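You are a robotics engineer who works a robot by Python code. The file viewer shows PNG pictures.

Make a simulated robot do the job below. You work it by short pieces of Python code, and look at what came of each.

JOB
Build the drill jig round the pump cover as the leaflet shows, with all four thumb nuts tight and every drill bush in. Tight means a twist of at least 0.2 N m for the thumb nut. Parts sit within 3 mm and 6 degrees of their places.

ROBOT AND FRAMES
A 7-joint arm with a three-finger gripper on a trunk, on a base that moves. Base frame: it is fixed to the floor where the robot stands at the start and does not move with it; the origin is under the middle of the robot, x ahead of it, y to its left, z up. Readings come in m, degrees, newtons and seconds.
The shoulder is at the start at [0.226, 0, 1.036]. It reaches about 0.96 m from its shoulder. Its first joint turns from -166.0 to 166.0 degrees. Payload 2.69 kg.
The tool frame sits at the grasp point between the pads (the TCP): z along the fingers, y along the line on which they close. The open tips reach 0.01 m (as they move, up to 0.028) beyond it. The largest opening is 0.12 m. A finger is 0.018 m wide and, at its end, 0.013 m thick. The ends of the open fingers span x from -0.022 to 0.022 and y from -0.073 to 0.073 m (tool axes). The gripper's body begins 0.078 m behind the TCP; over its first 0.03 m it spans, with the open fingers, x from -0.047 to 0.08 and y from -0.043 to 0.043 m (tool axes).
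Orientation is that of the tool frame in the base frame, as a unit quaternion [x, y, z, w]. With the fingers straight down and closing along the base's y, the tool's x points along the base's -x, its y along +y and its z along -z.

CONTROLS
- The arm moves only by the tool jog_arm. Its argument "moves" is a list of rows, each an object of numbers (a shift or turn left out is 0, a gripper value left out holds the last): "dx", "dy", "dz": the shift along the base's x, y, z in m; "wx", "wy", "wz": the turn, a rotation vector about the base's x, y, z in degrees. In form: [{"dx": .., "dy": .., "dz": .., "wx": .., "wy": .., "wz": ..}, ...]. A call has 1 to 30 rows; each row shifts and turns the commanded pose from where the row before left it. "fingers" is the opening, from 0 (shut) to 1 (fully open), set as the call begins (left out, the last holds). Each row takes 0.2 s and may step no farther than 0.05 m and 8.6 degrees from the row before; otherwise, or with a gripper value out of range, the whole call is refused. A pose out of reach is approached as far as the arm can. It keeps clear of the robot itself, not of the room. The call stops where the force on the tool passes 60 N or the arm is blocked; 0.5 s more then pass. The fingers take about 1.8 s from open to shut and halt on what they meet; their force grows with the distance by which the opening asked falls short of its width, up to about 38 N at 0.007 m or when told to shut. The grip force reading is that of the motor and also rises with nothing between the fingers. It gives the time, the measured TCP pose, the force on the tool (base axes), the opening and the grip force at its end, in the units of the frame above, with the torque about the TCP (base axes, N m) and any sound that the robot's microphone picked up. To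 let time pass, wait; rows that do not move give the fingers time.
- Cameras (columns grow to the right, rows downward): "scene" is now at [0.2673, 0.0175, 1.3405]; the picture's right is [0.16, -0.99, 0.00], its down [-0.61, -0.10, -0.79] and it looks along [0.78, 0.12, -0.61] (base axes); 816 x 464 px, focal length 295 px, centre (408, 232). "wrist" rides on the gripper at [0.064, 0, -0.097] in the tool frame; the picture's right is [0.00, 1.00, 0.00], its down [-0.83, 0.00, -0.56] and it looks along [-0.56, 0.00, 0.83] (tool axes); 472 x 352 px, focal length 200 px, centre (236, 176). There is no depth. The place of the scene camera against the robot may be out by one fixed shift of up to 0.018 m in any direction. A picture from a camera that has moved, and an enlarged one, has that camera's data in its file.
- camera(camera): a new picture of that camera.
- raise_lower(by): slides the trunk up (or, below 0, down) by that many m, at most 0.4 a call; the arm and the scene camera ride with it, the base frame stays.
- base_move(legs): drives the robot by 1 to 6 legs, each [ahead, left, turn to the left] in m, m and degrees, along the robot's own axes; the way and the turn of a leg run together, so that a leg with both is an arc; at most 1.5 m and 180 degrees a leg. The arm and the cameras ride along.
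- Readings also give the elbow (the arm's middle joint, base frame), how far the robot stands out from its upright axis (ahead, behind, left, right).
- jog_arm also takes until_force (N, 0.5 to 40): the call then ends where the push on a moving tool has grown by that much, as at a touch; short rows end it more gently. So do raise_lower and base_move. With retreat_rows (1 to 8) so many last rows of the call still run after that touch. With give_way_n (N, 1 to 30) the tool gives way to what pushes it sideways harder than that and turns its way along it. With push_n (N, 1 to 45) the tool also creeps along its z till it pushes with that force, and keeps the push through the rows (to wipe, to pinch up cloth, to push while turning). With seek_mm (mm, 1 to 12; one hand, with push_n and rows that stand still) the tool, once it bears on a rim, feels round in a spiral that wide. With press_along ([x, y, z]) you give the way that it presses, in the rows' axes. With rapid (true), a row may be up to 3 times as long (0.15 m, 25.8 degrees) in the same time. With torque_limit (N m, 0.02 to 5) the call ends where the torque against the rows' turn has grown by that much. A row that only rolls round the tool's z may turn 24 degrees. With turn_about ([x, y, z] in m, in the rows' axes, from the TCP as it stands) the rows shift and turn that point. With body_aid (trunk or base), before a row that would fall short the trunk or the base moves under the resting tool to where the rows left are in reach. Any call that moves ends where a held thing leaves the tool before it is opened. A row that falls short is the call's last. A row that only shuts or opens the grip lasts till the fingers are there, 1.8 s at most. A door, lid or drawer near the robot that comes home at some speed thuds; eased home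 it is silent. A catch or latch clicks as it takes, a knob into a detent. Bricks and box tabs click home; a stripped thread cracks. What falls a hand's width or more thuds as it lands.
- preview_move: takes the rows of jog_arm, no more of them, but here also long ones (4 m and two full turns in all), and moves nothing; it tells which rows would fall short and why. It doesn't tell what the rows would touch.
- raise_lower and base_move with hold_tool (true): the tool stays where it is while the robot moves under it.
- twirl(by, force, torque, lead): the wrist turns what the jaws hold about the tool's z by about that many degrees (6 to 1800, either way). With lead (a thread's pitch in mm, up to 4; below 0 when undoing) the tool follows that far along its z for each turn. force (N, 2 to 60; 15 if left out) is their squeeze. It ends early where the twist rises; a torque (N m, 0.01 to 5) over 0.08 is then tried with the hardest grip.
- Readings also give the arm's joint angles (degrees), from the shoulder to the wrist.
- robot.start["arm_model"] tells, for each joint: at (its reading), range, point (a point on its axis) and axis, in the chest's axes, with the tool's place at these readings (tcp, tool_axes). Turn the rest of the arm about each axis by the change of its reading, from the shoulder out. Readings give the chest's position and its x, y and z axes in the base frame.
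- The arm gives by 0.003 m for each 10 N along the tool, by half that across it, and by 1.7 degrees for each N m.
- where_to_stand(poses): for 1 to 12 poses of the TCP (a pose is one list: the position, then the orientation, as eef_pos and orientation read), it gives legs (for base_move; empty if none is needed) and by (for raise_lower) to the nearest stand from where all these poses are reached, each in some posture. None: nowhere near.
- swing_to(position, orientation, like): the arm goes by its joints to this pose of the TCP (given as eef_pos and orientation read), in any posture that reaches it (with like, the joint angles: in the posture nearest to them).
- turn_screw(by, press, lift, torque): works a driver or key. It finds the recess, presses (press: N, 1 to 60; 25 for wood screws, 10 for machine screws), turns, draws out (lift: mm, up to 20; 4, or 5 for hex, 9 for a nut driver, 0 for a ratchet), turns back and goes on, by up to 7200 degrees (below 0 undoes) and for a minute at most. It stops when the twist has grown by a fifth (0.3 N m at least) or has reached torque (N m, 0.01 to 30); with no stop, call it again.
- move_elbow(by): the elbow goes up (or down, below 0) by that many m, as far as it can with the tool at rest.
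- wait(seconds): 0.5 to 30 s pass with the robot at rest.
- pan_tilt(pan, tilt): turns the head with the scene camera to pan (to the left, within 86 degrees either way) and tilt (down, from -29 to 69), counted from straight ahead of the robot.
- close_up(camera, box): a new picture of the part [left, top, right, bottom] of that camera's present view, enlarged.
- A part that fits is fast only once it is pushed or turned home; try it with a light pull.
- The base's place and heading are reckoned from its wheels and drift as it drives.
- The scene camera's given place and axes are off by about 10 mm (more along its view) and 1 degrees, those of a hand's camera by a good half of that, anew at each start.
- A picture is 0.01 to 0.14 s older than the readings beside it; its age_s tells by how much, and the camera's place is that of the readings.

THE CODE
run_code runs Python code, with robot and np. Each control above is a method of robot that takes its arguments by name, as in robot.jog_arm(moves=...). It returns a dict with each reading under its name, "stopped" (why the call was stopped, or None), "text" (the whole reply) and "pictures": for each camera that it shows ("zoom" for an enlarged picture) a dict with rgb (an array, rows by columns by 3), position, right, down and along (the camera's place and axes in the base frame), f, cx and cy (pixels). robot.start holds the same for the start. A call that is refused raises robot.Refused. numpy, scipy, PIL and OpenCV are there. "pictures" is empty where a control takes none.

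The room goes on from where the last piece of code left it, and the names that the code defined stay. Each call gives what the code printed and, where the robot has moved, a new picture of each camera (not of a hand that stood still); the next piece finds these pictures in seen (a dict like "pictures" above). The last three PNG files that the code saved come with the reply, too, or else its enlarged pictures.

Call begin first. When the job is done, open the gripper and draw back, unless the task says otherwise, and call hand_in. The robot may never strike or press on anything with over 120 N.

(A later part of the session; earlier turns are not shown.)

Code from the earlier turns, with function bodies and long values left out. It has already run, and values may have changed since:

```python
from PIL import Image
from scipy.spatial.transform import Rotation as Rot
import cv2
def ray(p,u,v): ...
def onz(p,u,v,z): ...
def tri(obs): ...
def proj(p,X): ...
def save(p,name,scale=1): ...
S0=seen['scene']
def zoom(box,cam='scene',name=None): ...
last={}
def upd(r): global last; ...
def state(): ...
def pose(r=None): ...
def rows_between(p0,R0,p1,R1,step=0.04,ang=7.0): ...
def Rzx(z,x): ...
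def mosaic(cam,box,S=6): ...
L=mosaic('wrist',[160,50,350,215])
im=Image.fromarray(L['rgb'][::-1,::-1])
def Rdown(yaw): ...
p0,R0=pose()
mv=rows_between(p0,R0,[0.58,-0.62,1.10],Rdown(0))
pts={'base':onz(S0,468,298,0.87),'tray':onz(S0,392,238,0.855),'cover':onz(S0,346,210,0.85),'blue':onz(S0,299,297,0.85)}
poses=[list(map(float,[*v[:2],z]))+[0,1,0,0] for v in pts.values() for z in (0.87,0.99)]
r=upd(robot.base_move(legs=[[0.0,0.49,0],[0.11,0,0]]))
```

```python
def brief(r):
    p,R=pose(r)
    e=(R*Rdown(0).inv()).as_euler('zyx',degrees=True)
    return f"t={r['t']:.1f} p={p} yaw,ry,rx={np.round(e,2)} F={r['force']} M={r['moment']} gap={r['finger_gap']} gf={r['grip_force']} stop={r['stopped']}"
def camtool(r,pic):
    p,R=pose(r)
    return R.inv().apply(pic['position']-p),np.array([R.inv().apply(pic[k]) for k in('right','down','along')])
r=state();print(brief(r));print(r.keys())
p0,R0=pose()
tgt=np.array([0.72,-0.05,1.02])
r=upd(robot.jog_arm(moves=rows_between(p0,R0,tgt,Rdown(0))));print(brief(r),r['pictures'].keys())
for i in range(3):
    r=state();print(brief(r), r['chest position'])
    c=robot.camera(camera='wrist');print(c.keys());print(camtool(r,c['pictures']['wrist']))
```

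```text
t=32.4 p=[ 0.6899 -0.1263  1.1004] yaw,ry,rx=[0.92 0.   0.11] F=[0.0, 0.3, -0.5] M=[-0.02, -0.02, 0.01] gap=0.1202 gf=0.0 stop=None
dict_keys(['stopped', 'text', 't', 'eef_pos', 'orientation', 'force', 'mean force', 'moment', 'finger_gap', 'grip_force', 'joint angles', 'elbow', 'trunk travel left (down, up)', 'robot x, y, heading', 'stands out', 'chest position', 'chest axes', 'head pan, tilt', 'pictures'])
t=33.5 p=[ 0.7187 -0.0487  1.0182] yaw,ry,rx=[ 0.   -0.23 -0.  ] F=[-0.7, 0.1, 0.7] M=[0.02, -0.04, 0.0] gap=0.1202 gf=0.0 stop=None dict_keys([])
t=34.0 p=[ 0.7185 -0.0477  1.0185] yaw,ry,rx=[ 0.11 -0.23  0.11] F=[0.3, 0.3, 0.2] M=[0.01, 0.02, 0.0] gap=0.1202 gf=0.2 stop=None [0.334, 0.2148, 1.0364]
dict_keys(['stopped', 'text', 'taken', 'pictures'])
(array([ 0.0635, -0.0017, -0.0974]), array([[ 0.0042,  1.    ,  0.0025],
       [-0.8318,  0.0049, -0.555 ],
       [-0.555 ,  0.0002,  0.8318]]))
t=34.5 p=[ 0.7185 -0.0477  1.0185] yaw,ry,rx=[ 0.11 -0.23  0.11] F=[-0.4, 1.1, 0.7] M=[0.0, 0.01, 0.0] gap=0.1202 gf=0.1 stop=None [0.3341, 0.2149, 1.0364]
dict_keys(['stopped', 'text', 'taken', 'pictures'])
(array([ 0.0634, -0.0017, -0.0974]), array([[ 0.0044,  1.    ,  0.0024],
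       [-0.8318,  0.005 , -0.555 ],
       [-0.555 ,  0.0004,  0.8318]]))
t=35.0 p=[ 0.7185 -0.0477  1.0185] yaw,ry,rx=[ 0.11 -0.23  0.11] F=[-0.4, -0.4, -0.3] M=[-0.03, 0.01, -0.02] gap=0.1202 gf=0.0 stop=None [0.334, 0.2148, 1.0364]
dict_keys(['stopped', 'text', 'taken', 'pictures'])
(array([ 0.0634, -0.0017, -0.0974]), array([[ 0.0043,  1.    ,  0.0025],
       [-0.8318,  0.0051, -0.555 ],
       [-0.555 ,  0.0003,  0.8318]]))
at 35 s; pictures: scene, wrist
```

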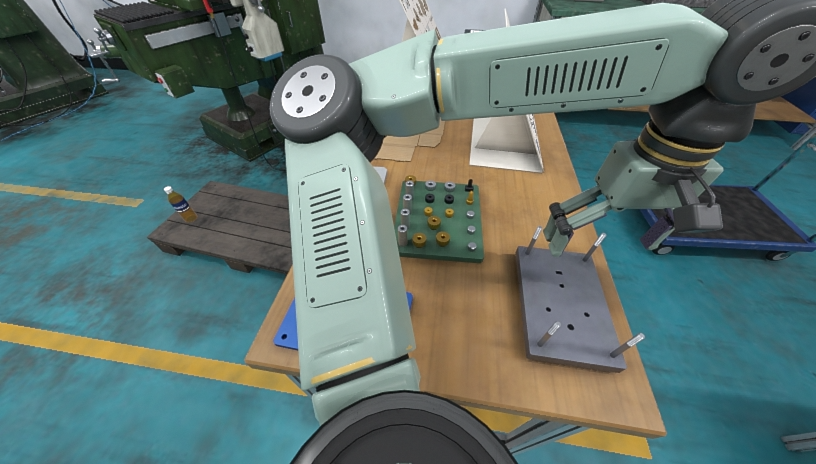

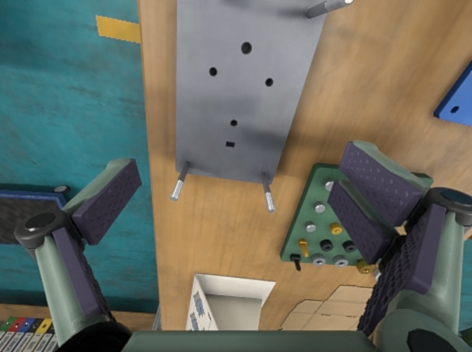

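```python
def jog(moves,**k):
    return upd(robot.jog_arm(moves=moves,**k))
print(brief(jog([{}])))
print(brief(jog([{},{},{}])))
print(brief(jog([{'dx':0.0015,'dy':-0.0023,'dz':0.0015}])))
print(brief(state()))
for i in range(4):
    print(brief(jog([{'dx':0.0005}])))
print(brief(state()))
for i in range(4):
    print(brief(jog([{'dy':-0.0005}])))
print(brief(state()))
for i in range(4):
    print(brief(jog([{'dy':0.0005},{},{}])))
print(brief(state()))
print(last['text'])
```

```text
t=35.2 p=[ 0.7185 -0.0477  1.0185] yaw,ry,rx=[ 0.11 -0.23  0.11] F=[-0.2, 0.8, 0.4] M=[0.01, 0.04, 0.0] gap=0.1202 gf=0.1 stop=None
t=35.9 p=[ 0.7185 -0.0478  1.0185] yaw,ry,rx=[ 0.11 -0.23  0.11] F=[-0.2, -0.7, -0.8] M=[-0.03, 0.0, -0.01] gap=0.1202 gf=0.0 stop=None
t=36.5 p=[ 0.7216 -0.0515  1.0213] yaw,ry,rx=[ 0.11 -0.11  0.11] F=[0.4, -0.1, -0.6] M=[0.03, -0.01, 0.0] gap=0.1202 gf=0.0 stop=None
t=37.0 p=[ 0.7216 -0.0515  1.0215] yaw,ry,rx=[ 0.11 -0.23  0.11] F=[-0.2, -0.5, 0.4] M=[0.01, 0.02, -0.01] gap=0.1202 gf=0.2 stop=None
t=37.5 p=[ 0.7217 -0.0506  1.0197] yaw,ry,rx=[ 0.11 -0.23  0.11] F=[-0.2, 0.5, -0.6] M=[0.03, 0.0, -0.02] gap=0.1202 gf=0.1 stop=None
t=37.8 p=[ 0.7217 -0.0506  1.0196] yaw,ry,rx=[ 0.11 -0.11  0.11] F=[0.4, -0.5, 0.2] M=[-0.02, 0.02, 0.01] gap=0.1202 gf=0.1 stop=None
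t=38.3 p=[ 0.7223 -0.0528  1.0213] yaw,ry,rx=[ 0.11 -0.11  0.11] F=[0.0, -0.8, 0.7] M=[-0.01, -0.01, 0.0] gap=0.1202 gf=0.0 stop=None
t=38.6 p=[ 0.7223 -0.0528  1.0214] yaw,ry,rx=[ 0.11 -0.11  0.11] F=[0.5, 0.7, 0.8] M=[-0.02, -0.02, 0.0] gap=0.1202 gf=0.1 stop=None
t=39.1 p=[ 0.7222 -0.0528  1.0213] yaw,ry,rx=[ 0.11 -0.23  0.11] F=[0.7, -0.7, 0.6] M=[-0.01, 0.0, -0.01] gap=0.1202 gf=0.1 stop=None
t=39.4 p=[ 0.7222 -0.0528  1.0213] yaw,ry,rx=[ 0.11 -0.23  0.11] F=[0.6, 0.5, 0.4] M=[0.0, -0.01, 0.0] gap=0.1202 gf=0.1 stop=None
t=39.8 p=[ 0.7217 -0.0522  1.0211] yaw,ry,rx=[ 0.11 -0.11  0.11] F=[0.2, -0.1, 0.2] M=[0.0, -0.06, 0.01] gap=0.1202 gf=0.2 stop=None
t=40.1 p=[ 0.7218 -0.0522  1.0211] yaw,ry,rx=[ 0.11 -0.11  0.11] F=[0.6, 0.1, 0.2] M=[-0.02, 0.01, 0.0] gap=0.1202 gf=0.1 stop=None
t=40.5 p=[ 0.7235 -0.0529  1.0207] yaw,ry,rx=[ 0.11 -0.11  0.11] F=[0.0, -0.6, 0.5] M=[-0.02, 0.04, -0.01] gap=0.1202 gf=0.1 stop=None
t=41.0 p=[ 0.7235 -0.0528  1.0208] yaw,ry,rx=[ 0.11 -0.23  0.11] F=[0.3, -0.1, 0.2] M=[0.04, 0.01, -0.02] gap=0.1202 gf=0.1 stop=None
t=41.7 p=[ 0.7235 -0.0528  1.0207] yaw,ry,rx=[ 0.11 -0.23  0.11] F=[0.6, -0.2, 1.2] M=[0.0, -0.02, 0.01] gap=0.1202 gf=0.1 stop=None
t=42.4 p=[ 0.7224 -0.0542  1.0195] yaw,ry,rx=[ 0.11 -0.23  0.11] F=[-0.8, 0.2, 0.2] M=[-0.02, 0.04, -0.02] gap=0.1202 gf=0.0 stop=None
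t=43.1 p=[ 0.7222 -0.0531  1.021 ] yaw,ry,rx=[ 0.11 -0.11  0.11] F=[0.6, 0.3, -0.7] M=[-0.01, 0.02, -0.02] gap=0.1202 gf=0.0 stop=None
t=43.8 p=[ 0.7249 -0.0513  1.0198] yaw,ry,rx=[ 0.11 -0.23  0.11] F=[0.8, 0.1, 0.5] M=[-0.01, -0.01, 0.01] gap=0.1202 gf=0.1 stop=None
t=44.3 p=[ 0.7249 -0.0513  1.0198] yaw,ry,rx=[ 0.11 -0.11  0.11] F=[-0.5, 0.2, -0.8] M=[-0.02, -0.02, -0.02] gap=0.1202 gf=0.0 stop=None
t: 44.3
eef_pos: [0.7249, -0.0513, 1.0198]
orientation: [-0.001, 1.0, 0.001, 0.001]
force: [-0.5, 0.2, -0.8]
mean force: [0.36, 0.04, -0.06]
moment: [-0.02, -0.02, -0.02]
finger_gap: 0.1202
grip_force: 0.0
joint angles: [-19.0, 109.7, 67.4, 114.1, 62.5, 101.2, 78.7]
elbow: [0.7605, 0.2997, 1.1711]
trunk travel left (down, up): [-0.613, 0.0]
robot x, y, heading: [0.2075, 0.2124, 0.7]
stands out: [0.622, 0.306, 0.306, 0.353]
chest position: [0.334, 0.2148, 1.0364]
chest axes: [[1.0, 0.0092, 0.0], [-0.0092, 1.0, 0.0], [0.0, 0.0, 1.0]]
head pan, tilt: [0.0, 48.0]
at 44 s; pictures: scene, wrist
```

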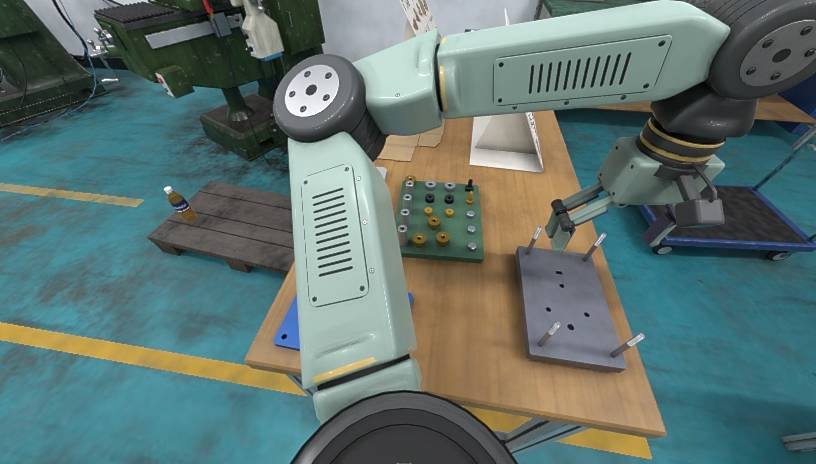

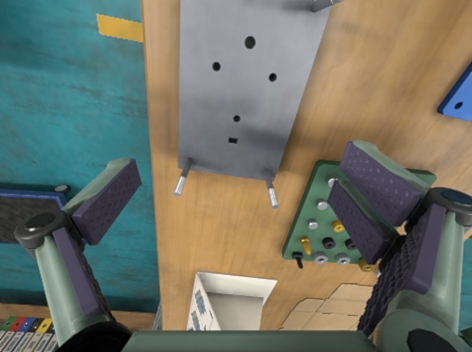

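```python
def zw(u,v,cam='wrist',k=6):
    Wd,H=(472,352) if cam=='wrist' else (816,464)
    tw,th=Wd/k,H/k
    x0=min(max(u-tw/2,0),Wd-tw);y0=min(max(v-th/2,0),H-th)
    return robot.close_up(camera=cam,box=[x0,y0,x0+tw,y0+th])['pictures']['zoom']
def darkblobs(z,thr=55,amin=150):
    g=np.asarray(z['rgb']).astype(np.float32).mean(2)
    g=cv2.GaussianBlur(g,(0,0),1)
    n,lab,st,cen=cv2.connectedComponentsWithStats((g<thr).astype(np.uint8))
    return [(cen[i],st[i]) for i in range(1,n) if st[i,4]>amin]
def nrm(z,u,v): return np.array([(u-z['cx'])/z['f'],(v-z['cy'])/z['f']])
def test():
    z=zw(244,60);b=darkblobs(z)
    b=sorted(b,key=lambda x:x[0][0])
    return z,np.array([nrm(z,*c) for c,s in b])
z,b0=test();save(z,'t.png');print(b0)
p00=pose()[0]
for m in [{'dy':0.0005}]*5+[{'dy':-0.0005}]*5+[{'dx':0.0005}]*4+[{'dx':-0.0005}]*4:
    r=jog([m]);z,b=test()
    print(m,np.round((pose()[0]-p00)*1000,1),np.round((b-b0).mean(0)*200,2),r['joint angles'])
```

```text
[[-0.0977 -0.5482]
 [ 0.0701 -0.6679]
 [ 0.1826 -0.4943]]
{'dy': 0.0005} [-2.1  0.5  1.7] [-0.95 -0.04] [-19.2, 109.7, 67.3, 114.2, 62.5, 101.2, 78.7]
{'dy': 0.0005} [-2.1  0.5  1.6] [-0.98  0.01] [-19.2, 109.7, 67.3, 114.2, 62.5, 101.2, 78.7]
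{'dy': 0.0005} [-1.2  1.5  0.7] [-1.9  -0.04] [-19.3, 109.7, 67.3, 114.3, 62.4, 101.2, 78.7]
{'dy': 0.0005} [-1.2  1.5  0.6] [-1.98  0.04] [-19.3, 109.6, 67.2, 114.3, 62.4, 101.2, 78.7]
{'dy': 0.0005} [-2.   2.8  1. ] [-2.92 -0.03] [-19.5, 109.6, 67.2, 114.4, 62.4, 101.3, 78.8]
{'dy': -0.0005} [-1.   2.3 -0.9] [-2.09  0.14] [-19.3, 109.6, 67.2, 114.3, 62.4, 101.3, 78.7]
{'dy': -0.0005} [-1.   2.3 -0.8] [-2.01  0.05] [-19.3, 109.6, 67.3, 114.3, 62.4, 101.3, 78.7]
{'dy': -0.0005} [-1.   0.4  1.2] [-1.03  0.08] [-19.2, 109.7, 67.3, 114.2, 62.4, 101.2, 78.7]
{'dy': -0.0005} [-1.   0.4  1.2] [-1.02  0.02] [-19.2, 109.7, 67.3, 114.2, 62.4, 101.2, 78.7]
{'dy': -0.0005} [-1.4 -0.5  0.9] [-0.07  0.04] [-19.0, 109.7, 67.4, 114.1, 62.5, 101.2, 78.7]
{'dx': 0.0005} [-1.4 -0.5  0.9] [ 0.04 -0.02] [-19.0, 109.7, 67.4, 114.1, 62.5, 101.2, 78.7]
{'dx': 0.0005} [-0.2 -0.2 -0.6] [ 0.12 -1.06] [-19.0, 109.6, 67.5, 114.0, 62.6, 101.2, 78.8]
{'dx': 0.0005} [-0.2 -0.2 -0.7] [ 0.16 -1.07] [-19.0, 109.6, 67.5, 114.0, 62.6, 101.2, 78.8]
{'dx': 0.0005} [-0.1 -1.5 -0.7] [ 0.23 -2.12] [-19.0, 109.6, 67.6, 113.9, 62.7, 101.2, 79.0]
{'dx': -0.0005} [ 1.  -0.3 -1.3] [ 0.02 -1.19] [-19.0, 109.6, 67.5, 114.0, 62.6, 101.2, 78.8]
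{'dx': -0.0005} [ 0.9 -0.3 -1.2] [ 0.06 -1.1 ] [-19.0, 109.6, 67.5, 114.0, 62.6, 101.2, 78.8]
{'dx': -0.0005} [-0.6  0.2  0.9] [ 0.12 -0.29] [-19.0, 109.7, 67.4, 114.1, 62.5, 101.2, 78.7]
{'dx': -0.0005} [-0.7  0.2  0.8] [-0.05 -0.08] [-19.0, 109.7, 67.4, 114.1, 62.5, 101.2, 78.7]
at 52 s; pictures: scene, wrist, t.png
```

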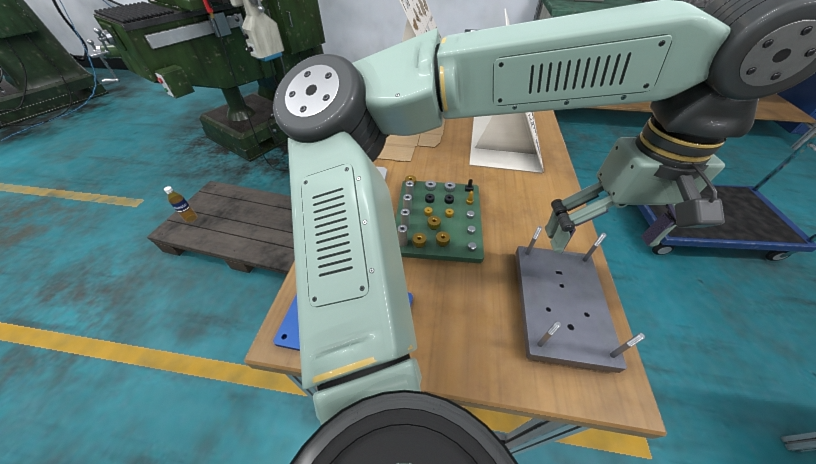

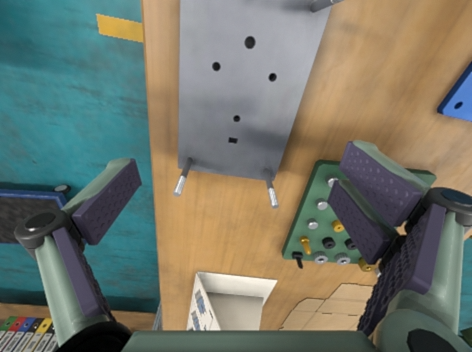

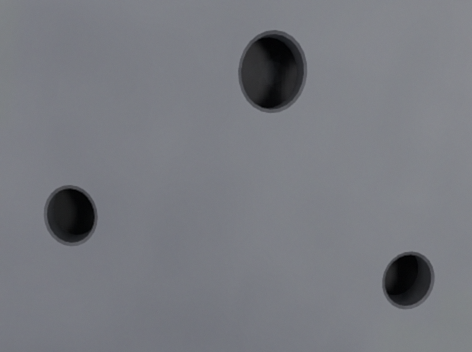

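```python
class C: pass
cmd=C(); cmd.p=pose()[0].copy(); cmd.R=Rdown(0); cmd.res=[]
def apply_rows(rows):
    for m in rows:
        cmd.p=cmd.p+np.array([m.get('dx',0),m.get('dy',0),m.get('dz',0)])
        cmd.R=Rot.from_rotvec([m.get('wx',0),m.get('wy',0),m.get('wz',0)],degrees=True)*cmd.R
def J(rows,**k):
    r=upd(robot.jog_arm(moves=rows,**k))
    if r['stopped'] is None and not any(a in k for a in('push_n','give_way_n','seek_mm')) and 'out of reach' not in r['text']:
        apply_rows(rows)
        p,R=pose(r); cmd.res.append(np.r_[p-cmd.p,(R*cmd.R.inv()).as_rotvec(degrees=True)])
    else:
        cmd.p,cmd.R=pose(r); cmd.res=[np.zeros(6)]
        if 'out of reach' in r['text']: print('OUT OF REACH',r['text'])
    return r
def recenter():
    m=np.mean(cmd.res,0); cmd.p=cmd.p+m[:3]; cmd.R=Rot.from_rotvec(m[3:],degrees=True)*cmd.R
    cmd.res=[x-m for x in cmd.res]; return m
def goto(p,R=None,step=0.035,ang=7.0,settle=1,**k):
    R=cmd.R if R is None else R
    rows=rows_between(cmd.p,cmd.R,np.array(p,float),R,step,ang)
    while len(rows)+settle>30:
        r=J(rows[:25],**k);rows=rows[25:]
        if r['stopped']: return r
    return J(rows+[{}]*settle,**k)
for i in range(6):
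    J([{'dz':0.003}]);J([{'dz':-0.003}])
print(recenter(),np.std(cmd.res,0),cmd.p)
# hand-eye (initial)
HE=C(); HE.t=np.array([0.0634,-0.0017,-0.0974]); HE.R=Rot.from_matrix(np.array([[0.0043,1,0.0025],[-0.8318,0.005,-0.555],[-0.555,0.0003,0.8318]]).T); HE.k=1.0
def campose(p=None,R=None):
    p=cmd.p if p is None else p; R=cmd.R if R is None else R
    return p+R.apply(HE.t),R*HE.R
def mycam(pic,p=None,R=None):
    o,Rc=campose(p,R);M=Rc.as_matrix();q=dict(pic);q.update(position=o,right=M[:,0],down=M[:,1],along=M[:,2],f=pic['f']*HE.k);return q
w=mycam(robot.camera(camera='wrist')['pictures']['wrist'])
sc=seen['scene']
for nm,a,b in [('R',(250,42),(571,327)),('B1',(216,66),(586,314)),('B2',(273,77),(549,309)),('B3',(236,118),(562,286)),('D',(233,140),(559,272)),('s1',(176,194),(603,235)),('s2',(275,206),(539,228))]:
    print(nm,tri([(w,*a),(sc,*b)]))
```

```text
[-0.0013 -0.0002 -0.0004  0.105  -0.1814  0.1146] [0.0007 0.0006 0.0006 0.0317 0.0565 0.    ] [ 0.7228 -0.0513  1.0202]
R (array([ 0.6625, -0.0375,  0.8816]), array([0.004, 0.004]))
B1 (array([ 0.6845, -0.0712,  0.8801]), array([0.0052, 0.0052]))
B2 (array([ 0.6931, -0.012 ,  0.8811]), array([0.0034, 0.0034]))
B3 (array([ 0.7401, -0.0514,  0.8748]), array([0.0037, 0.0037]))
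D (array([ 0.7693, -0.0554,  0.8748]), array([0.0036, 0.0036]))
s1 (array([ 0.8127, -0.1245,  0.9306]), array([0.0013, 0.0013]))
s2 (array([ 0.8159, -0.0076,  0.9458]), array([0.0002, 0.0002]))
at 58 s; pictures: scene, wrist
```

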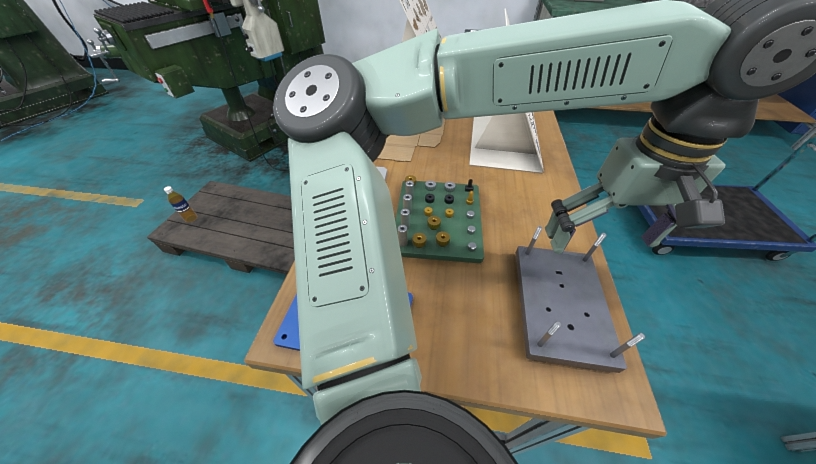

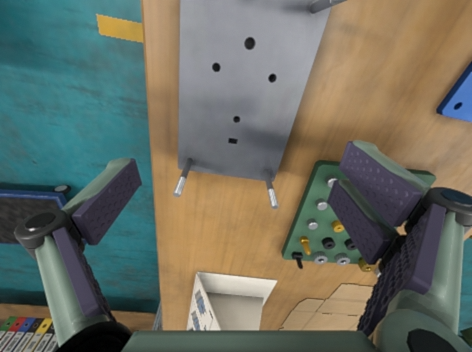

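```python
H={'R':onz(w,250,43,0.877),'B1':onz(w,216,67,0.877),'B2':onz(w,272,78,0.877),'B3':onz(w,236,119,0.877),'D':onz(w,233,141,0.877)}
print(H)
def basepic():
    return mycam(dict(f=199.9,cx=236.,cy=176.))
def look(X,k=6):
    u,v=proj(basepic(),X)
    if not(5<u<467 and 5<v<347): return None
    z=zw(u,v,k=k); z=dict(z); z['cp']=cmd.p.copy(); z['cR']=cmd.R; z['f0']=z['f']; z['gpos']=z['position'];z['ja']=last['joint angles']
    return mycam(z)
def Rt(yaw,ry=0,rx=0):
    return Rot.from_euler('z',yaw,degrees=True)*Rot.from_euler('yx',[ry,rx],degrees=True)*Rdown(0)
cal=[]
ctr=np.array([0.705,-0.043,0.877])
def calview(p,R):
    r=goto(p,R,settle=2)
    v=dict(p=cmd.p.copy(),R=cmd.R,r=r,pics={k:look(X) for k,X in H.items() if k!='D'})
    cal.append(v);print(brief(r),np.round(cmd.res[-1],4),r['joint angles'])
for yaw,off,z in [(0,-0.05,1.02),(0,-0.03,0.98),(0,-0.07,1.06),(0,0.0,1.0),(40,-0.04,1.0),(80,-0.04,1.0),(-40,-0.04,1.0),(-80,-0.04,1.0)]:
    a=np.radians(yaw)
    calview([ctr[0]+off*np.cos(a),ctr[1]+off*np.sin(a),z],Rt(yaw))
```

```text
{'R': array([ 0.6601, -0.0395,  0.877 ]), 'B1': array([ 0.6815, -0.0746,  0.877 ]), 'B2': array([ 0.6917, -0.0141,  0.877 ]), 'B3': array([ 0.7371, -0.053 ,  0.877 ]), 'D': array([ 0.766 , -0.0567,  0.877 ])}
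t=58.8 p=[ 0.6561 -0.0429  1.0206] yaw,ry,rx=[ 0.11  0.11 -0.  ] F=[-0.9, -1.1, 0.2] M=[0.02, 0.02, -0.03] gap=0.1202 gf=0.0 stop=None [0.0011 0.0001 0.0006 0.     0.1146 0.1146] [-19.0, 111.4, 63.2, 123.0, 57.2, 98.8, 68.7]
t=59.7 p=[ 0.6749 -0.043   0.981 ] yaw,ry,rx=[ 0.11  0.23 -0.  ] F=[0.0, -0.1, 0.5] M=[0.0, 0.01, -0.01] gap=0.1202 gf=0.0 stop=None [-0.0001  0.      0.001   0.      0.2292  0.1146] [-19.9, 108.0, 68.4, 124.7, 62.7, 96.5, 70.7]
t=60.8 p=[ 0.6336 -0.043   1.0608] yaw,ry,rx=[ 0.11 -0.   -0.11] F=[0.3, -0.2, -0.3] M=[-0.01, 0.03, 0.01] gap=0.1202 gf=0.1 stop=None [-0.0014  0.      0.0008 -0.1146  0.      0.1146] [-18.0, 115.3, 58.3, 120.5, 51.6, 101.1, 66.9]
t=61.9 p=[ 0.7056 -0.043   0.9984] yaw,ry,rx=[ 0.11  0.11 -0.  ] F=[-0.1, 0.0, -1.2] M=[0.05, 0.01, 0.01] gap=0.1202 gf=0.0 stop=None [ 0.0006  0.     -0.0016  0.      0.1146  0.1146] [-20.2, 108.1, 67.8, 119.1, 62.8, 99.4, 75.7]
t=63.6 p=[ 0.6748 -0.0685  1.0007] yaw,ry,rx=[39.88 -0.08 -0.22] F=[0.0, -0.1, 0.3] M=[-0.01, -0.02, 0.01] gap=0.1202 gf=0.1 stop=None [ 0.0004  0.0002  0.0007 -0.2154 -0.0784 -0.1219] [-15.8, 111.3, 68.9, 119.8, 61.2, 96.3, 31.0]
t=65.3 p=[ 0.6982 -0.0835  1.002 ] yaw,ry,rx=[80.02  0.16  0.01] F=[-0.5, -0.3, 0.2] M=[-0.04, -0.02, 0.0] gap=0.1202 gf=0.1 stop=None [ 0.0001 -0.0011  0.002   0.0141  0.1614  0.0219] [-14.1, 111.1, 71.2, 115.2, 62.8, 96.8, -5.8]
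t=69.4 p=[ 0.6745 -0.0173  1.0004] yaw,ry,rx=[-40.13   0.04  -0.11] F=[-0.1, -0.1, -0.5] M=[0.02, 0.0, -0.02] gap=0.1202 gf=0.1 stop=None [ 0.0001 -0.      0.0004 -0.1077  0.0392 -0.1327] [-22.2, 104.8, 62.6, 125.7, 61.4, 102.2, 110.3]
t=71.2 p=[ 0.6974 -0.0054  0.9997] yaw,ry,rx=[-80.34   0.25   0.06] F=[-1.1, 0.0, 0.0] M=[0.0, -0.01, -0.03] gap=0.1202 gf=0.0 stop=None [-0.0007 -0.0018 -0.0003  0.0595  0.2493 -0.3448] [-24.6, 102.5, 62.6, 124.6, 63.2, 104.2, 154.3]
at 71 s; pictures: scene, wrist, 162_zoom.png, 163_zoom.png, 164_zoom.png
```

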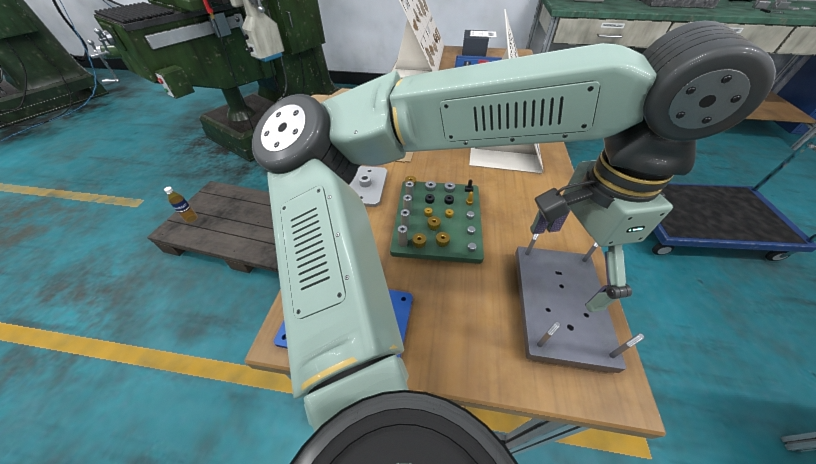

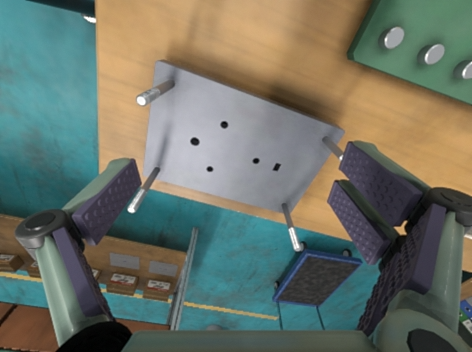

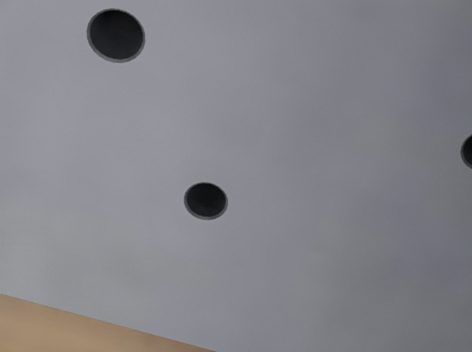

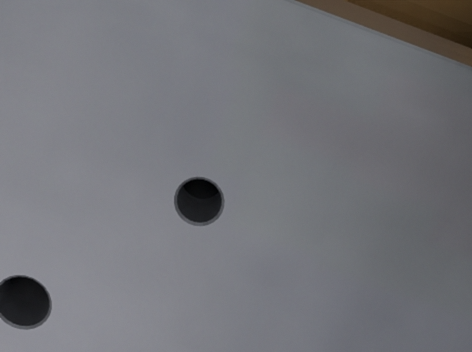

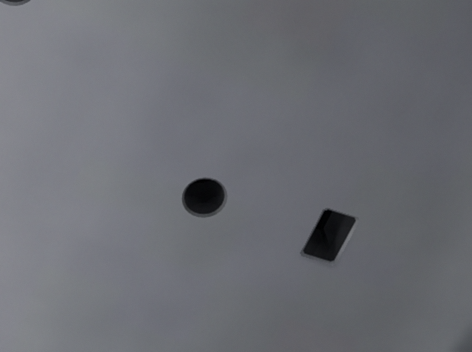

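```python
for yaw,ry,rx,p in [(0,12,0,[0.66,-0.043,1.01]),(0,-12,0,[0.66,-0.043,1.01]),(0,0,12,[0.67,-0.06,1.01]),(0,0,-12,[0.67,-0.03,1.01]),(0,0,0,[0.67,0.01,1.01]),(0,0,0,[0.67,-0.09,1.01]),(0,0,0,[0.655,-0.043,1.02])]:
    calview(p,Rt(yaw,ry,rx))
from scipy.optimize import least_squares
from scipy import ndimage as ndi
def projN(p,X):
    d=np.asarray(X)-p['position'];z=d@p['along']
    return np.stack([p['cx']+p['f']*(d@p['right'])/z,p['cy']+p['f']*(d@p['down'])/z],-1)
def sample(p,X,img=None):
    uv=projN(p,X)-0.5
    img=np.asarray(p['rgb']).astype(np.float32) if img is None else img
    if img.ndim==2: return ndi.map_coordinates(img,[uv[...,1],uv[...,0]],order=1,mode='nearest')
    return np.stack([ndi.map_coordinates(img[...,c],[uv[...,1],uv[...,0]],order=1,mode='nearest') for c in range(3)],-1)
def rectify(p,c,half=0.015,res=0.00005):
    n=int(2*half/res);g=(np.arange(n)-(n-1)/2)*res
    # image: up=+x, left=+y
    X=np.stack([c[0]-g[:,None]+0*g[None,:],c[1]-g[None,:]+0*g[:,None],np.full((n,n),c[2])],-1)
    return sample(p,X).astype(np.uint8)
def circfit(P):
    A=np.c_[2*P,np.ones(len(P))];s=np.linalg.lstsq(A,(P**2).sum(1),rcond=None)[0]
    return s[:2],np.sqrt(s[2]+s[:2]@s[:2])
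def hole_outer(p,c,r0,search=0.012):
    """dark hole on a lighter plane: outermost edge (top of the chamfer)"""
    c=np.array(c,float);res=0.0001
    im=rectify(p,c,search+r0,res).astype(np.float32).mean(2);n=im.shape[0]
    bg=np.median(im);m=(cv2.GaussianBlur(im,(0,0),1.5)<bg*0.6).astype(np.uint8)
    k,lab,st,cen=cv2.connectedComponentsWithStats(m)
    best=min([i for i in range(1,k) if st[i,4]>0.4*np.pi*(r0/res)**2],key=lambda i:np.hypot(*(cen[i]-(n-1)/2)))
    c[0]-=(cen[best][1]-(n-1)/2)*res;c[1]-=(cen[best][0]-(n-1)/2)*res
    g=np.asarray(p['rgb']).astype(np.float32).mean(2);g=cv2.GaussianBlur(g,(0,0),0.7)
    th=np.linspace(0,2*np.pi,120,endpoint=False);U=np.c_[np.cos(th),np.sin(th),0*th]
    for it in range(2):
        rr=np.arange(r0-0.0012,r0+0.0016,0.00002)
        v=sample(p,c+U[:,None,:]*rr[None,:,None],g)
        d=ndi.gaussian_filter1d(v,3,axis=1,order=1)
        P=[]
        for i in range(len(th)):
            pk=[j for j in range(1,len(rr)-1) if d[i,j]>d[i,j-1] and d[i,j]>=d[i,j+1] and d[i,j]>0.25*d[i].max() and d[i,j]>0.4]
            if pk: P.append(c[:2]+U[i,:2]*rr[pk[-1]])
        P=np.array(P);cc,r=ransac_circle(P)
        c[:2]=cc
    e=np.abs(np.linalg.norm(P-cc,axis=1)-r)
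    return c,r,(e<0.00008).mean()
def ransac_circle(P,tol=0.00008,rfix=None,N=300):
    rng=np.random.default_rng(0);o=P.mean(0);Q=(P-o)*1000;best=None
    for _ in range(N):
        try: c,r=circfit(Q[rng.choice(len(Q),3,replace=False)])
        except: continue
        if rfix and abs(r-rfix[0]*1000)>rfix[1]*1000: continue
        inl=np.abs(np.linalg.norm(Q-c,axis=1)-r)<tol*1000
        if best is None or inl.sum()>best.sum(): best=inl
    for _ in range(3):
        c,r=circfit(Q[best]);best=np.abs(np.linalg.norm(Q-c,axis=1)-r)<tol*1000
    return o+c/1000,r/1000
R0s={'R':0.0047,'B1':0.0037,'B2':0.0037,'B3':0.0037}
obs=[]
for i,v in enumerate(cal):
    s=''
    for k,p in v['pics'].items():
        if p is None: continue
        try:
            c,r,q=hole_outer(p,H[k],R0s[k]); uv=projN(p,c)
            obs.append((i,k,np.array([(uv[0]-p['cx'])/p['f0'],(uv[1]-p['cy'])/p['f0']]),q));s+=f" {k} {np.round(c[:2]*1000,1)} r{r*1000:.2f} q{q:.2f}"
        except Exception as e: s+=f' {k} fail'
    print(i,s)
```

```text
t=74.1 p=[ 0.6598 -0.0446  1.0087] yaw,ry,rx=[ 0.04 12.06 -0.35] F=[-0.7, 0.7, 0.4] M=[-0.03, -0.02, 0.0] gap=0.1202 gf=0.0 stop=None [-0.0002 -0.0016 -0.0013 -0.3421  0.06    0.036 ] [-21.5, 111.0, 68.9, 118.5, 49.7, 94.3, 76.5]
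t=75.4 p=[ 0.6593 -0.0445  1.0086] yaw,ry,rx=[ -0.26 -12.05  -0.26] F=[0.7, 0.3, -0.6] M=[0.02, 0.01, 0.01] gap=0.1202 gf=0.0 stop=None [-0.0007 -0.0015 -0.0014 -0.2039 -0.048  -0.2518] [-18.1, 114.8, 63.6, 128.9, 65.3, 98.2, 64.2]
t=76.4 p=[ 0.6687 -0.0603  1.0093] yaw,ry,rx=[-0.26  0.32 11.93] F=[-0.7, -0.2, 0.5] M=[0.03, 0.0, -0.02] gap=0.1202 gf=0.0 stop=None [-0.0013 -0.0003 -0.0007 -0.0659  0.3657 -0.1919] [-9.3, 114.5, 72.7, 114.0, 56.2, 105.8, 70.4]
t=77.9 p=[ 0.6706 -0.0299  1.0106] yaw,ry,rx=[ -0.32   0.26 -12.17] F=[0.7, 0.2, 0.6] M=[0.0, -0.02, 0.05] gap=0.1202 gf=0.0 stop=None [ 0.0006  0.0001  0.0006 -0.174   0.1921 -0.366 ] [-27.6, 102.8, 58.5, 129.6, 63.0, 93.0, 71.7]
t=78.7 p=[0.6694 0.0113 1.0092] yaw,ry,rx=[-0.46  0.34  0.12] F=[0.0, 0.4, 0.5] M=[0.03, -0.02, 0.01] gap=0.1202 gf=0.1 stop=None [-0.0006  0.0013 -0.0008  0.1146  0.3438 -0.4584] [-28.0, 106.8, 60.0, 128.2, 57.5, 101.3, 72.8]
t=79.9 p=[ 0.6701 -0.0925  1.0096] yaw,ry,rx=[-0.34  0.34  0.34] F=[0.8, -0.3, -0.5] M=[-0.01, -0.03, -0.02] gap=0.1202 gf=0.1 stop=None [ 0.0001 -0.0025 -0.0004  0.3438  0.3438 -0.3438] [-10.8, 111.5, 69.3, 115.8, 61.1, 98.0, 69.9]
t=80.8 p=[ 0.654  -0.0438  1.0177] yaw,ry,rx=[-0.46  0.23  0.  ] F=[0.5, -0.2, -0.3] M=[0.01, -0.03, -0.01] gap=0.1202 gf=0.1 stop=None [-0.001  -0.0008 -0.0023  0.      0.2292 -0.4584] [-18.3, 110.6, 63.1, 123.0, 57.6, 99.2, 68.4]
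0  R [661.6 -41.2] r5.74 q0.54 B1 [683.1 -76.3] r4.57 q0.56 B2 [692.7 -15.3] r4.21 q0.57 B3 [738.8 -54.1] r4.22 q0.72
1  R [661.7 -41.3] r5.77 q0.76 B1 [683.3 -76.2] r4.77 q0.59 B2 [693.  -15.2] r4.21 q0.68 B3 [739.3 -54.2] r4.29 q0.72
2  R [663.7 -42.3] r5.21 q0.64 B1 [685.2 -76.9] r4.21 q0.70 B2 [695.  -16.5] r4.19 q0.72 B3 [740.9 -55.1] r4.24 q0.72
3  R [661.3 -39.6] r5.78 q1.00 B1 [682.8 -74.6] r4.78 q0.99 B2 [692.9 -13.4] r4.76 q0.95 B3 [739.1 -52.5] r4.26 q0.68
4  R [661.  -34.5] r5.76 q0.93 B1 [682.5 -69.4] r4.74 q0.84 B2 [692.6  -8. ] r4.72 q0.92 B3 [738.5 -47. ] r4.27 q0.82
5  R [657.9 -30.5] r5.71 q0.85 B1 [679.3 -65.6] r4.73 q0.80 B2 [689.5  -3.9] r4.72 q0.97 B3 [735.4 -43. ] r4.62 q0.59
6  R [658.3 -44.5] r5.77 q0.81 B1 [680.  -79.7] r4.72 q0.82 B2 [689.6 -18.3] r4.73 q0.64 B3 [735.9 -57.4] r4.66 q0.61
7  R [654.2 -46.9] r5.76 q0.91 B1 [675.9 -82.1] r4.73 q0.99 B2 [685.7 -20.2] r4.74 q0.82 B3 [732.  -59.3] r4.71 q0.82
8  R [662.3 -39.6] r5.75 q0.79 B1 [683.9 -74.8] r4.53 q0.62 B2 [693.7 -13.2] r4.53 q0.53 B3 [739.8 -52.3] r4.26 q0.74
9  R [662.8 -39.2] r5.29 q0.60 B1 [685.  -74.5] r4.66 q0.62 B2 [694.5 -12.7] r4.27 q0.80 B3 [741.4 -51.9] r4.29 q0.60
10  R [663.4 -40.3] r5.76 q0.84 B1 [685.3 -75.3] r4.56 q0.55 B2 [695.  -13.9] r4.70 q0.69 B3 [741.3 -52.8] r4.28 q0.67
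11  R [662.3 -40.1] r5.76 q0.85 B1 [684.2 -75.1] r4.61 q0.60 B2 [693.4 -13.8] r4.20 q0.89 B3 [740.  -52.3] r4.24 q0.67
12  R [662.1 -42.8] r5.78 q0.80 B1 [684.  -77.9] r4.74 q0.66 B2 [693.3 -16.4] r4.25 q0.63 B3 [740.1 -55.4] r4.30 q0.63
13  R [663.6 -37.7] r5.74 q0.89 B1 [685.3 -72.4] r4.22 q0.63 B2 [695.  -11.3] r4.73 q0.62 B3 [741.5 -49.8] r4.26 q0.71
14  R [664.6 -39.5] r5.78 q0.51 B1 [686.4 -74.4] r4.25 q0.62 B2 [695.9 -13. ] r4.27 q0.58 B3 [742.9 -51.8] r4.27 q0.68
at 81 s; pictures: scene, wrist, 198_zoom.png, 199_zoom.png, 200_zoom.png
```

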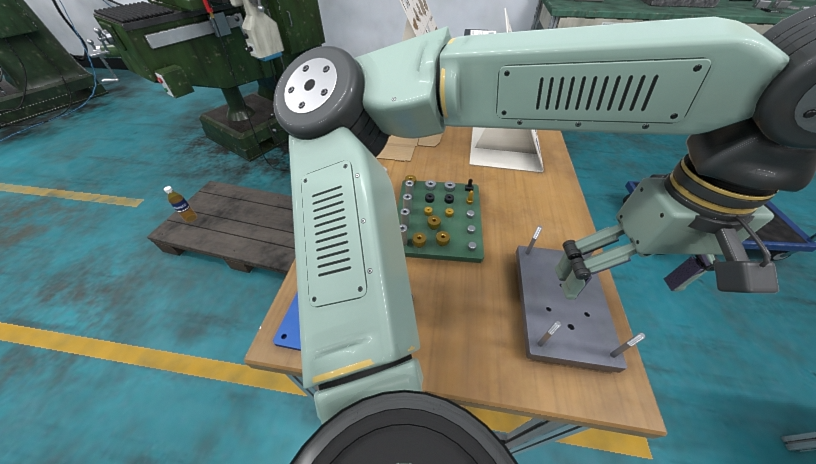

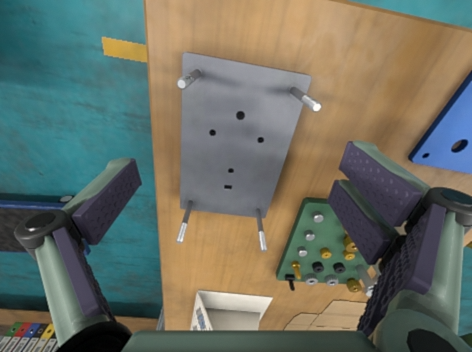

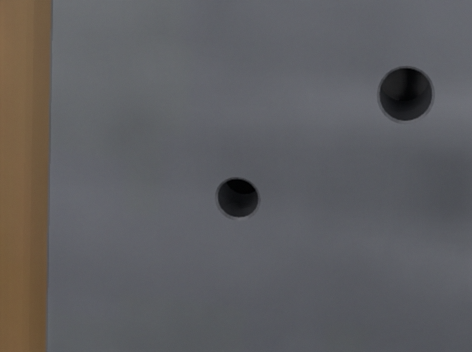

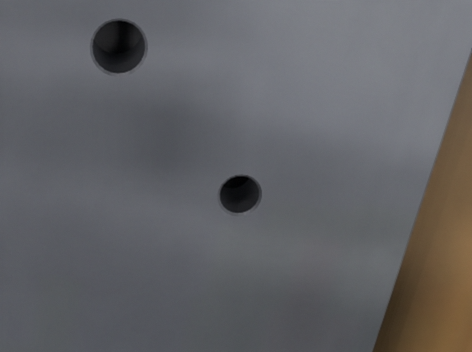

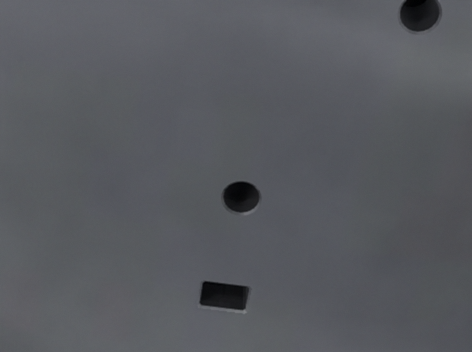

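```python
AM=robot.start['arm_model']
def FKc(q):
    p=np.array(AM['tcp'],float);R=Rot.from_matrix(np.array(AM['tool_axes']).T)
    for i in range(6,-1,-1):
        a=np.array(AM['axis'][i],float);a/=np.linalg.norm(a)
        Q=Rot.from_rotvec(a*(q[i]-AM['at'][i]),degrees=True);o=np.array(AM['point'][i])
        p=o+Q.apply(p-o);R=Q*R
    return p,R
def FK(r):
    p,R=FKc(r['joint angles']);Rc=Rot.from_matrix(np.array(r['chest axes']).T)
    return np.array(r['chest position'])+Rc.apply(p),Rc*R
HE0=Rot.from_matrix(np.array([[0.0043,1,0.0025],[-0.8318,0.005,-0.555],[-0.555,0.0003,0.8318]]).T)
for v in cal:
    r=v['r'];p,R=FK(r);pm,Rm=pose(r)
    print(np.round((pm-p)*1000,1),np.round((Rm*R.inv()).as_rotvec(degrees=True),2),'cmd',np.round((v['p']-p)*1000,1),np.round((v['R']*R.inv()).as_rotvec(degrees=True),2),r['chest position'],r['chest axes'][0],r['chest axes'][2])
```

```text
[ 1.2  0.6 -0.6] [0.01 0.06 0.04] cmd [ 0.1  0.5 -1.2] [ 0.01 -0.05 -0.07] [0.3342, 0.2148, 1.0364] [1.0, 0.0092, -0.0002] [0.0002, 0.0, 1.0]
[ 0.8 -0.2  0.1] [-0.11  0.12  0.12] cmd [ 0.9 -0.2 -0.9] [-0.11 -0.11  0.  ] [0.334, 0.2148, 1.0364] [1.0, 0.0092, 0.0] [0.0, 0.0, 1.0]
[-0.4  0.2 -0.3] [-0.12 -0.02  0.15] cmd [ 1.   0.2 -1.1] [-0.   -0.02  0.04] [0.3352, 0.2153, 1.0352] [1.0, 0.0092, -0.0003] [0.0003, 0.0, 1.0]
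[ 0.3  0.9 -0.5] [-0.11 -0.16  0.07] cmd [-0.3  0.9  1.1] [-0.11 -0.27 -0.05] [0.3348, 0.2153, 1.0353] [1.0, 0.0091, 0.0003] [-0.0003, 0.0, 1.0]
[-0.   0.5  1.1] [-0.09  0.12 -0.02] cmd [-0.5  0.3  0.4] [0.12 0.2  0.1 ] [0.3349, 0.2155, 1.0355] [1.0, 0.0092, 0.0002] [-0.0002, 0.0001, 1.0]
[ 0.8 -1.3  2.4] [ 0.04  0.16 -0.02] cmd [ 0.6 -0.2  0.4] [ 0.02  0.   -0.04] [0.3344, 0.2162, 1.036] [1.0, 0.0092, 0.0001] [-0.0001, 0.0, 1.0]
[-1.1  1.7 -0.5] [-0.07 -0.   -0.1 ] cmd [-1.2  1.7 -0.9] [ 0.04 -0.04  0.04] [0.3349, 0.2145, 1.0357] [1.0, 0.0092, 0.0002] [-0.0002, 0.0, 1.0]
[-0.5 -0.6 -0.1] [ 0.09  0.01 -0.07] cmd [0.2 1.2 0.2] [ 0.03 -0.24  0.28] [0.3349, 0.2154, 1.0372] [1.0, 0.0092, 0.0001] [-0.0001, 0.0, 1.0]
[-0.2 -1.  -1.7] [-0.17  0.12 -0.06] cmd [ 0.   0.6 -0.4] [ 0.17  0.06 -0.1 ] [0.3342, 0.216, 1.0382] [1.0, 0.0092, 0.0002] [-0.0002, 0.0, 1.0]
[ 0.7 -0.3 -1. ] [-0.16 -0.08  0.01] cmd [1.4 1.2 0.4] [ 0.04 -0.04  0.26] [0.334, 0.2152, 1.036] [1.0, 0.0092, -0.0003] [0.0003, 0.0, 1.0]
[ 0.5  0.  -1. ] [-0.15 -0.03  0.09] cmd [ 1.8  0.3 -0.3] [-0.09 -0.39  0.28] [0.3336, 0.2153, 1.036] [1.0, 0.0092, 0.0001] [-0.0001, 0.0001, 1.0]
[ 1.5  1.4 -1. ] [-0.01  0.07 -0.11] cmd [ 0.9  1.3 -1.6] [ 0.16 -0.12  0.26] [0.3337, 0.2152, 1.036] [1.0, 0.0091, 0.0] [0.0, 0.0001, 1.0]
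[ 0.4  2.  -1.8] [ 0.12  0.09 -0.11] cmd [ 1.   0.7 -1. ] [ 0.01 -0.26  0.35] [0.3338, 0.2151, 1.036] [1.0, 0.0092, -0.0001] [0.0001, -0.0001, 1.0]
[ 1.8  0.4 -0.5] [0.1  0.05 0.04] cmd [ 1.7  2.9 -0.1] [-0.24 -0.29  0.39] [0.3338, 0.2154, 1.036] [1.0, 0.0093, -0.0001] [0.0001, 0.0003, 1.0]
[ 1.   1.6 -1.9] [ 0.12 -0.03 -0.15] cmd [2.  2.4 0.4] [ 0.12 -0.26  0.31] [0.3338, 0.215, 1.036] [1.0, 0.0091, -0.0001] [0.0001, -0.0002, 1.0]
at 81 s; pictures: none, as the robot has not moved
```

```python
from scipy.optimize import minimize
CH=C();CH.p=np.array([0.3342,0.2153,1.036]);CH.R=Rot.from_euler('z',0.0092)
def FK(r):
    p,R=FKc(r['joint angles'] if isinstance(r,dict) else r)
    return CH.p+CH.R.apply(p),CH.R*R
def fit_rings(p,c,rings,span=0.0006,arc=None,free_scale=False,dl=0.00012):
    """rings: [(r,dz)], maximise radial edge strength; returns centre (x,y fitted at given z)"""
    img=cv2.GaussianBlur(np.asarray(p['rgb']).astype(np.float32),(0,0),0.8)
    th=np.linspace(0,2*np.pi,90,endpoint=False) if arc is None else np.radians(np.linspace(arc[0],arc[1],90))
    U=np.c_[np.cos(th),np.sin(th),0*th];c=np.array(c,float)
    def score(x):
        s=0;k=1+(x[2]*0.1 if len(x)>2 else 0)
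        for r,dz in rings:
            cc=c+np.array([x[0]*1e-3,x[1]*1e-3,dz])
            a=sample(p,cc+U*(r*k+dl),img);b=sample(p,cc+U*(r*k-dl),img)
            s+=np.sqrt(np.linalg.norm(a-b,axis=1)+1).mean()
        return -s
    g=np.arange(-span,span+1e-9,0.00015)*1e3
    x0=min(((a,b) for a in g for b in g),key=score)
    x0=list(x0)+([0] if free_scale else [])
    o=minimize(score,x0,method='Nelder-Mead',options=dict(xatol=0.005,fatol=1e-4,initial_simplex=np.vstack([x0,x0+0.1*np.eye(len(x0))])))
    cc=c+np.array([o.x[0]*1e-3,o.x[1]*1e-3,0])
    return (cc,-o.fun,1+o.x[2]*0.1) if free_scale else (cc,-o.fun)
RO={'R':0.00576,'B1':0.00474,'B2':0.00474,'B3':0.00474}
obs=[]
for i,v in enumerate(cal):
    for k,p in v['pics'].items():
        if p is None: continue
        c,r,q=hole_outer(p,H[k],RO[k]-0.0005)
        c2,s=fit_rings(p,c,[(RO[k],0),(RO[k]-0.0005,-0.0005)])
        uv=projN(p,c2);obs.append((i,k,np.array([(uv[0]-p['cx'])/p['f0'],(uv[1]-p['cy'])/p['f0']])))
keys=['R','B1','B2','B3']
fk=[FK(v['r']) for v in cal]
HEt0=np.array([0.0634,-0.0017,-0.0974])
def unpack(x):
    t=HEt0+x[:3]*1e-3;R=HE0*Rot.from_rotvec(x[3:6],degrees=True);k=1+x[6]*0.01
    P={kk:np.array([H[kk][0]+x[8+2*j]*1e-3,H[kk][1]+x[9+2*j]*1e-3,0.877+x[7]*1e-3]) for j,kk in enumerate(keys)}
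    return t,R,k,P,x[16:].reshape(-1,6)
def resid(x,sp=0.3,sa=0.06):
    t,R,k,P,D=unpack(x);out=[]
    cams=[]
    for (p,Rr),d in zip(fk,D):
        p=p+d[:3]*1e-3;Rr=Rot.from_rotvec(d[3:],degrees=True)*Rr
        cams.append((p+Rr.apply(t),(Rr*R).as_matrix()))
    for i,kk,uv in obs:
        o,M=cams[i];d=(P[kk]-o)@M
        out+=list((k*d[:2]/d[2]-uv)*1200/0.4)
    return np.r_[out,(D[:,:3]/sp).ravel(),(D[:,3:]/sa).ravel(),x[6]/0.3]
o=least_squares(resid,np.zeros(16+6*len(cal)),loss='soft_l1')
t,R,k,P,D=unpack(o.x);print(o.x[:8],t,k);print(P);print(np.round(D,2));print('px rms',np.sqrt(np.mean(o.fun[:2*len(obs)]**2))*0.4)
print(np.sqrt(np.diag(np.linalg.inv(o.jac.T@o.jac)))[:10])
```

```text
[ 2.4008 -2.1467  2.2957  0.7394  1.0662 -0.451  -0.1005  2.8118] [ 0.0658 -0.0038 -0.0951] 0.9989954411896458
{'R': array([ 0.6546, -0.0399,  0.8798]), 'B1': array([ 0.6761, -0.0736,  0.8798]), 'B2': array([ 0.685 , -0.0138,  0.8798]), 'B3': array([ 0.7303, -0.0511,  0.8798])}
[[ 0.29 -0.1   0.21 -0.01 -0.04  0.  ]
 [ 0.15 -0.23  0.38 -0.02 -0.01  0.03]
 [ 0.16  0.12 -0.07  0.01 -0.01  0.04]
 [ 0.09 -0.09 -0.03 -0.01 -0.   -0.  ]
 [-0.18 -0.07  0.14 -0.    0.01  0.  ]
 [-0.12  0.1   0.54  0.02  0.01  0.01]
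 [-0.33 -0.07 -0.09  0.    0.02 -0.05]
 [ 0.1   0.16  1.33 -0.   -0.    0.01]
 [-0.49 -0.24  0.77 -0.02  0.01 -0.02]
 [ 0.32 -0.27 -0.01 -0.03 -0.02  0.01]
 [-0.09 -0.36 -0.3  -0.03  0.01  0.01]
 [-0.08  0.32 -0.53  0.03  0.01 -0.04]
 [-0.05  0.79 -0.47  0.04  0.02  0.  ]
 [ 0.2   0.03 -0.26 -0.01 -0.    0.01]
 [-0.1   0.35 -0.46  0.03  0.02 -0.03]]
px rms 0.1300394184128045
[0.636  0.5424 1.6298 0.0956 0.1362 0.1906 0.2673 1.4978 0.2977 0.273 ]
at 81 s; pictures: none, as the robot has not moved
```

```python
vis=[(p+d[:3]*1e-3) for (p,R),d in zip(fk,D)]
ch=np.array([v['r']['chest position'] for v in cal])-CH.p
print(np.round(np.c_[D[:,:3],ch*1000,[(pose(v['r'])[0]-f[0])*1000 for v,f in zip(cal,fk)],[(v['p']-f[0])*1000 for v,f in zip(cal,fk)]],1))
print([v['r']['trunk travel left (down, up)'] for v in cal])
print([v['r']['robot x, y, heading'] for v in cal])
# orientation: camera axes vs FK
for v,f in zip(cal,fk):
    p=v['pics']['R']
```

```text
[[ 0.3 -0.1  0.2  0.  -0.5  0.4  1.2  0.1 -0.2  0.1  0.  -0.8]
 [ 0.1 -0.2  0.4 -0.2 -0.5  0.4  0.6 -0.7  0.5  0.7 -0.7 -0.5]
 [ 0.2  0.1 -0.1  1.   0.  -0.8  0.6  0.2 -1.2  2.   0.2 -2. ]
 [ 0.1 -0.1 -0.   0.6  0.  -0.7  0.9  0.8 -1.   0.3  0.8  0.6]
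 [-0.2 -0.1  0.1  0.7  0.2 -0.5  0.7  0.7  0.7  0.2  0.5 -0. ]
 [-0.1  0.1  0.5  0.2  0.9  0.   1.  -0.4  2.4  0.8  0.7  0.4]
 [-0.3 -0.1 -0.1  0.7 -0.8 -0.3 -0.4  0.9 -0.8 -0.5  0.9 -1.2]
 [ 0.1  0.2  1.3  0.7  0.1  1.2  0.2 -0.5  1.1  0.9  1.3  1.4]
 [-0.5 -0.2  0.8  0.   0.7  2.2 -0.2 -0.3  0.6  0.   1.3  1.9]
 [ 0.3 -0.3 -0.  -0.2 -0.1  0.   0.5 -0.4 -1.1  1.2  1.1  0.3]
 [-0.1 -0.4 -0.3 -0.6  0.   0.  -0.1  0.  -0.9  1.2  0.3 -0.2]
 [-0.1  0.3 -0.5 -0.5 -0.1  0.   1.   1.3 -1.   0.4  1.2 -1.6]
 [-0.1  0.8 -0.5 -0.4 -0.2  0.  -0.   1.8 -1.9  0.6  0.5 -1.1]
 [ 0.2  0.  -0.3 -0.4  0.1  0.   1.4  0.5 -0.4  1.3  3.  -0. ]
 [-0.1  0.3 -0.5 -0.4 -0.3  0.   0.6  1.2 -1.9  1.6  2.   0.4]]
[[-0.613, 0.0], [-0.613, 0.0], [-0.613, 0.0], [-0.613, 0.0], [-0.613, 0.0], [-0.613, 0.0], [-0.613, 0.0], [-0.613, 0.0], [-0.613, 0.0], [-0.613, 0.0], [-0.613, 0.0], [-0.613, 0.0], [-0.613, 0.0], [-0.613, 0.0], [-0.613, 0.0]]
[[0.2076, 0.2124, 0.7], [0.2075, 0.2124, 0.7], [0.2076, 0.2124, 0.7], [0.2075, 0.2124, 0.7], [0.2075, 0.2124, 0.7], [0.2075, 0.2124, 0.7], [0.2075, 0.2124, 0.7], [0.2075, 0.2124, 0.7], [0.2075, 0.2124, 0.7], [0.2076, 0.2124, 0.7], [0.2075, 0.2124, 0.7], [0.2075, 0.2124, 0.7], [0.2076, 0.2124, 0.7], [0.2075, 0.2125, 0.7], [0.2076, 0.2124, 0.7]]
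at 81 s; pictures: none, as the robot has not moved
```

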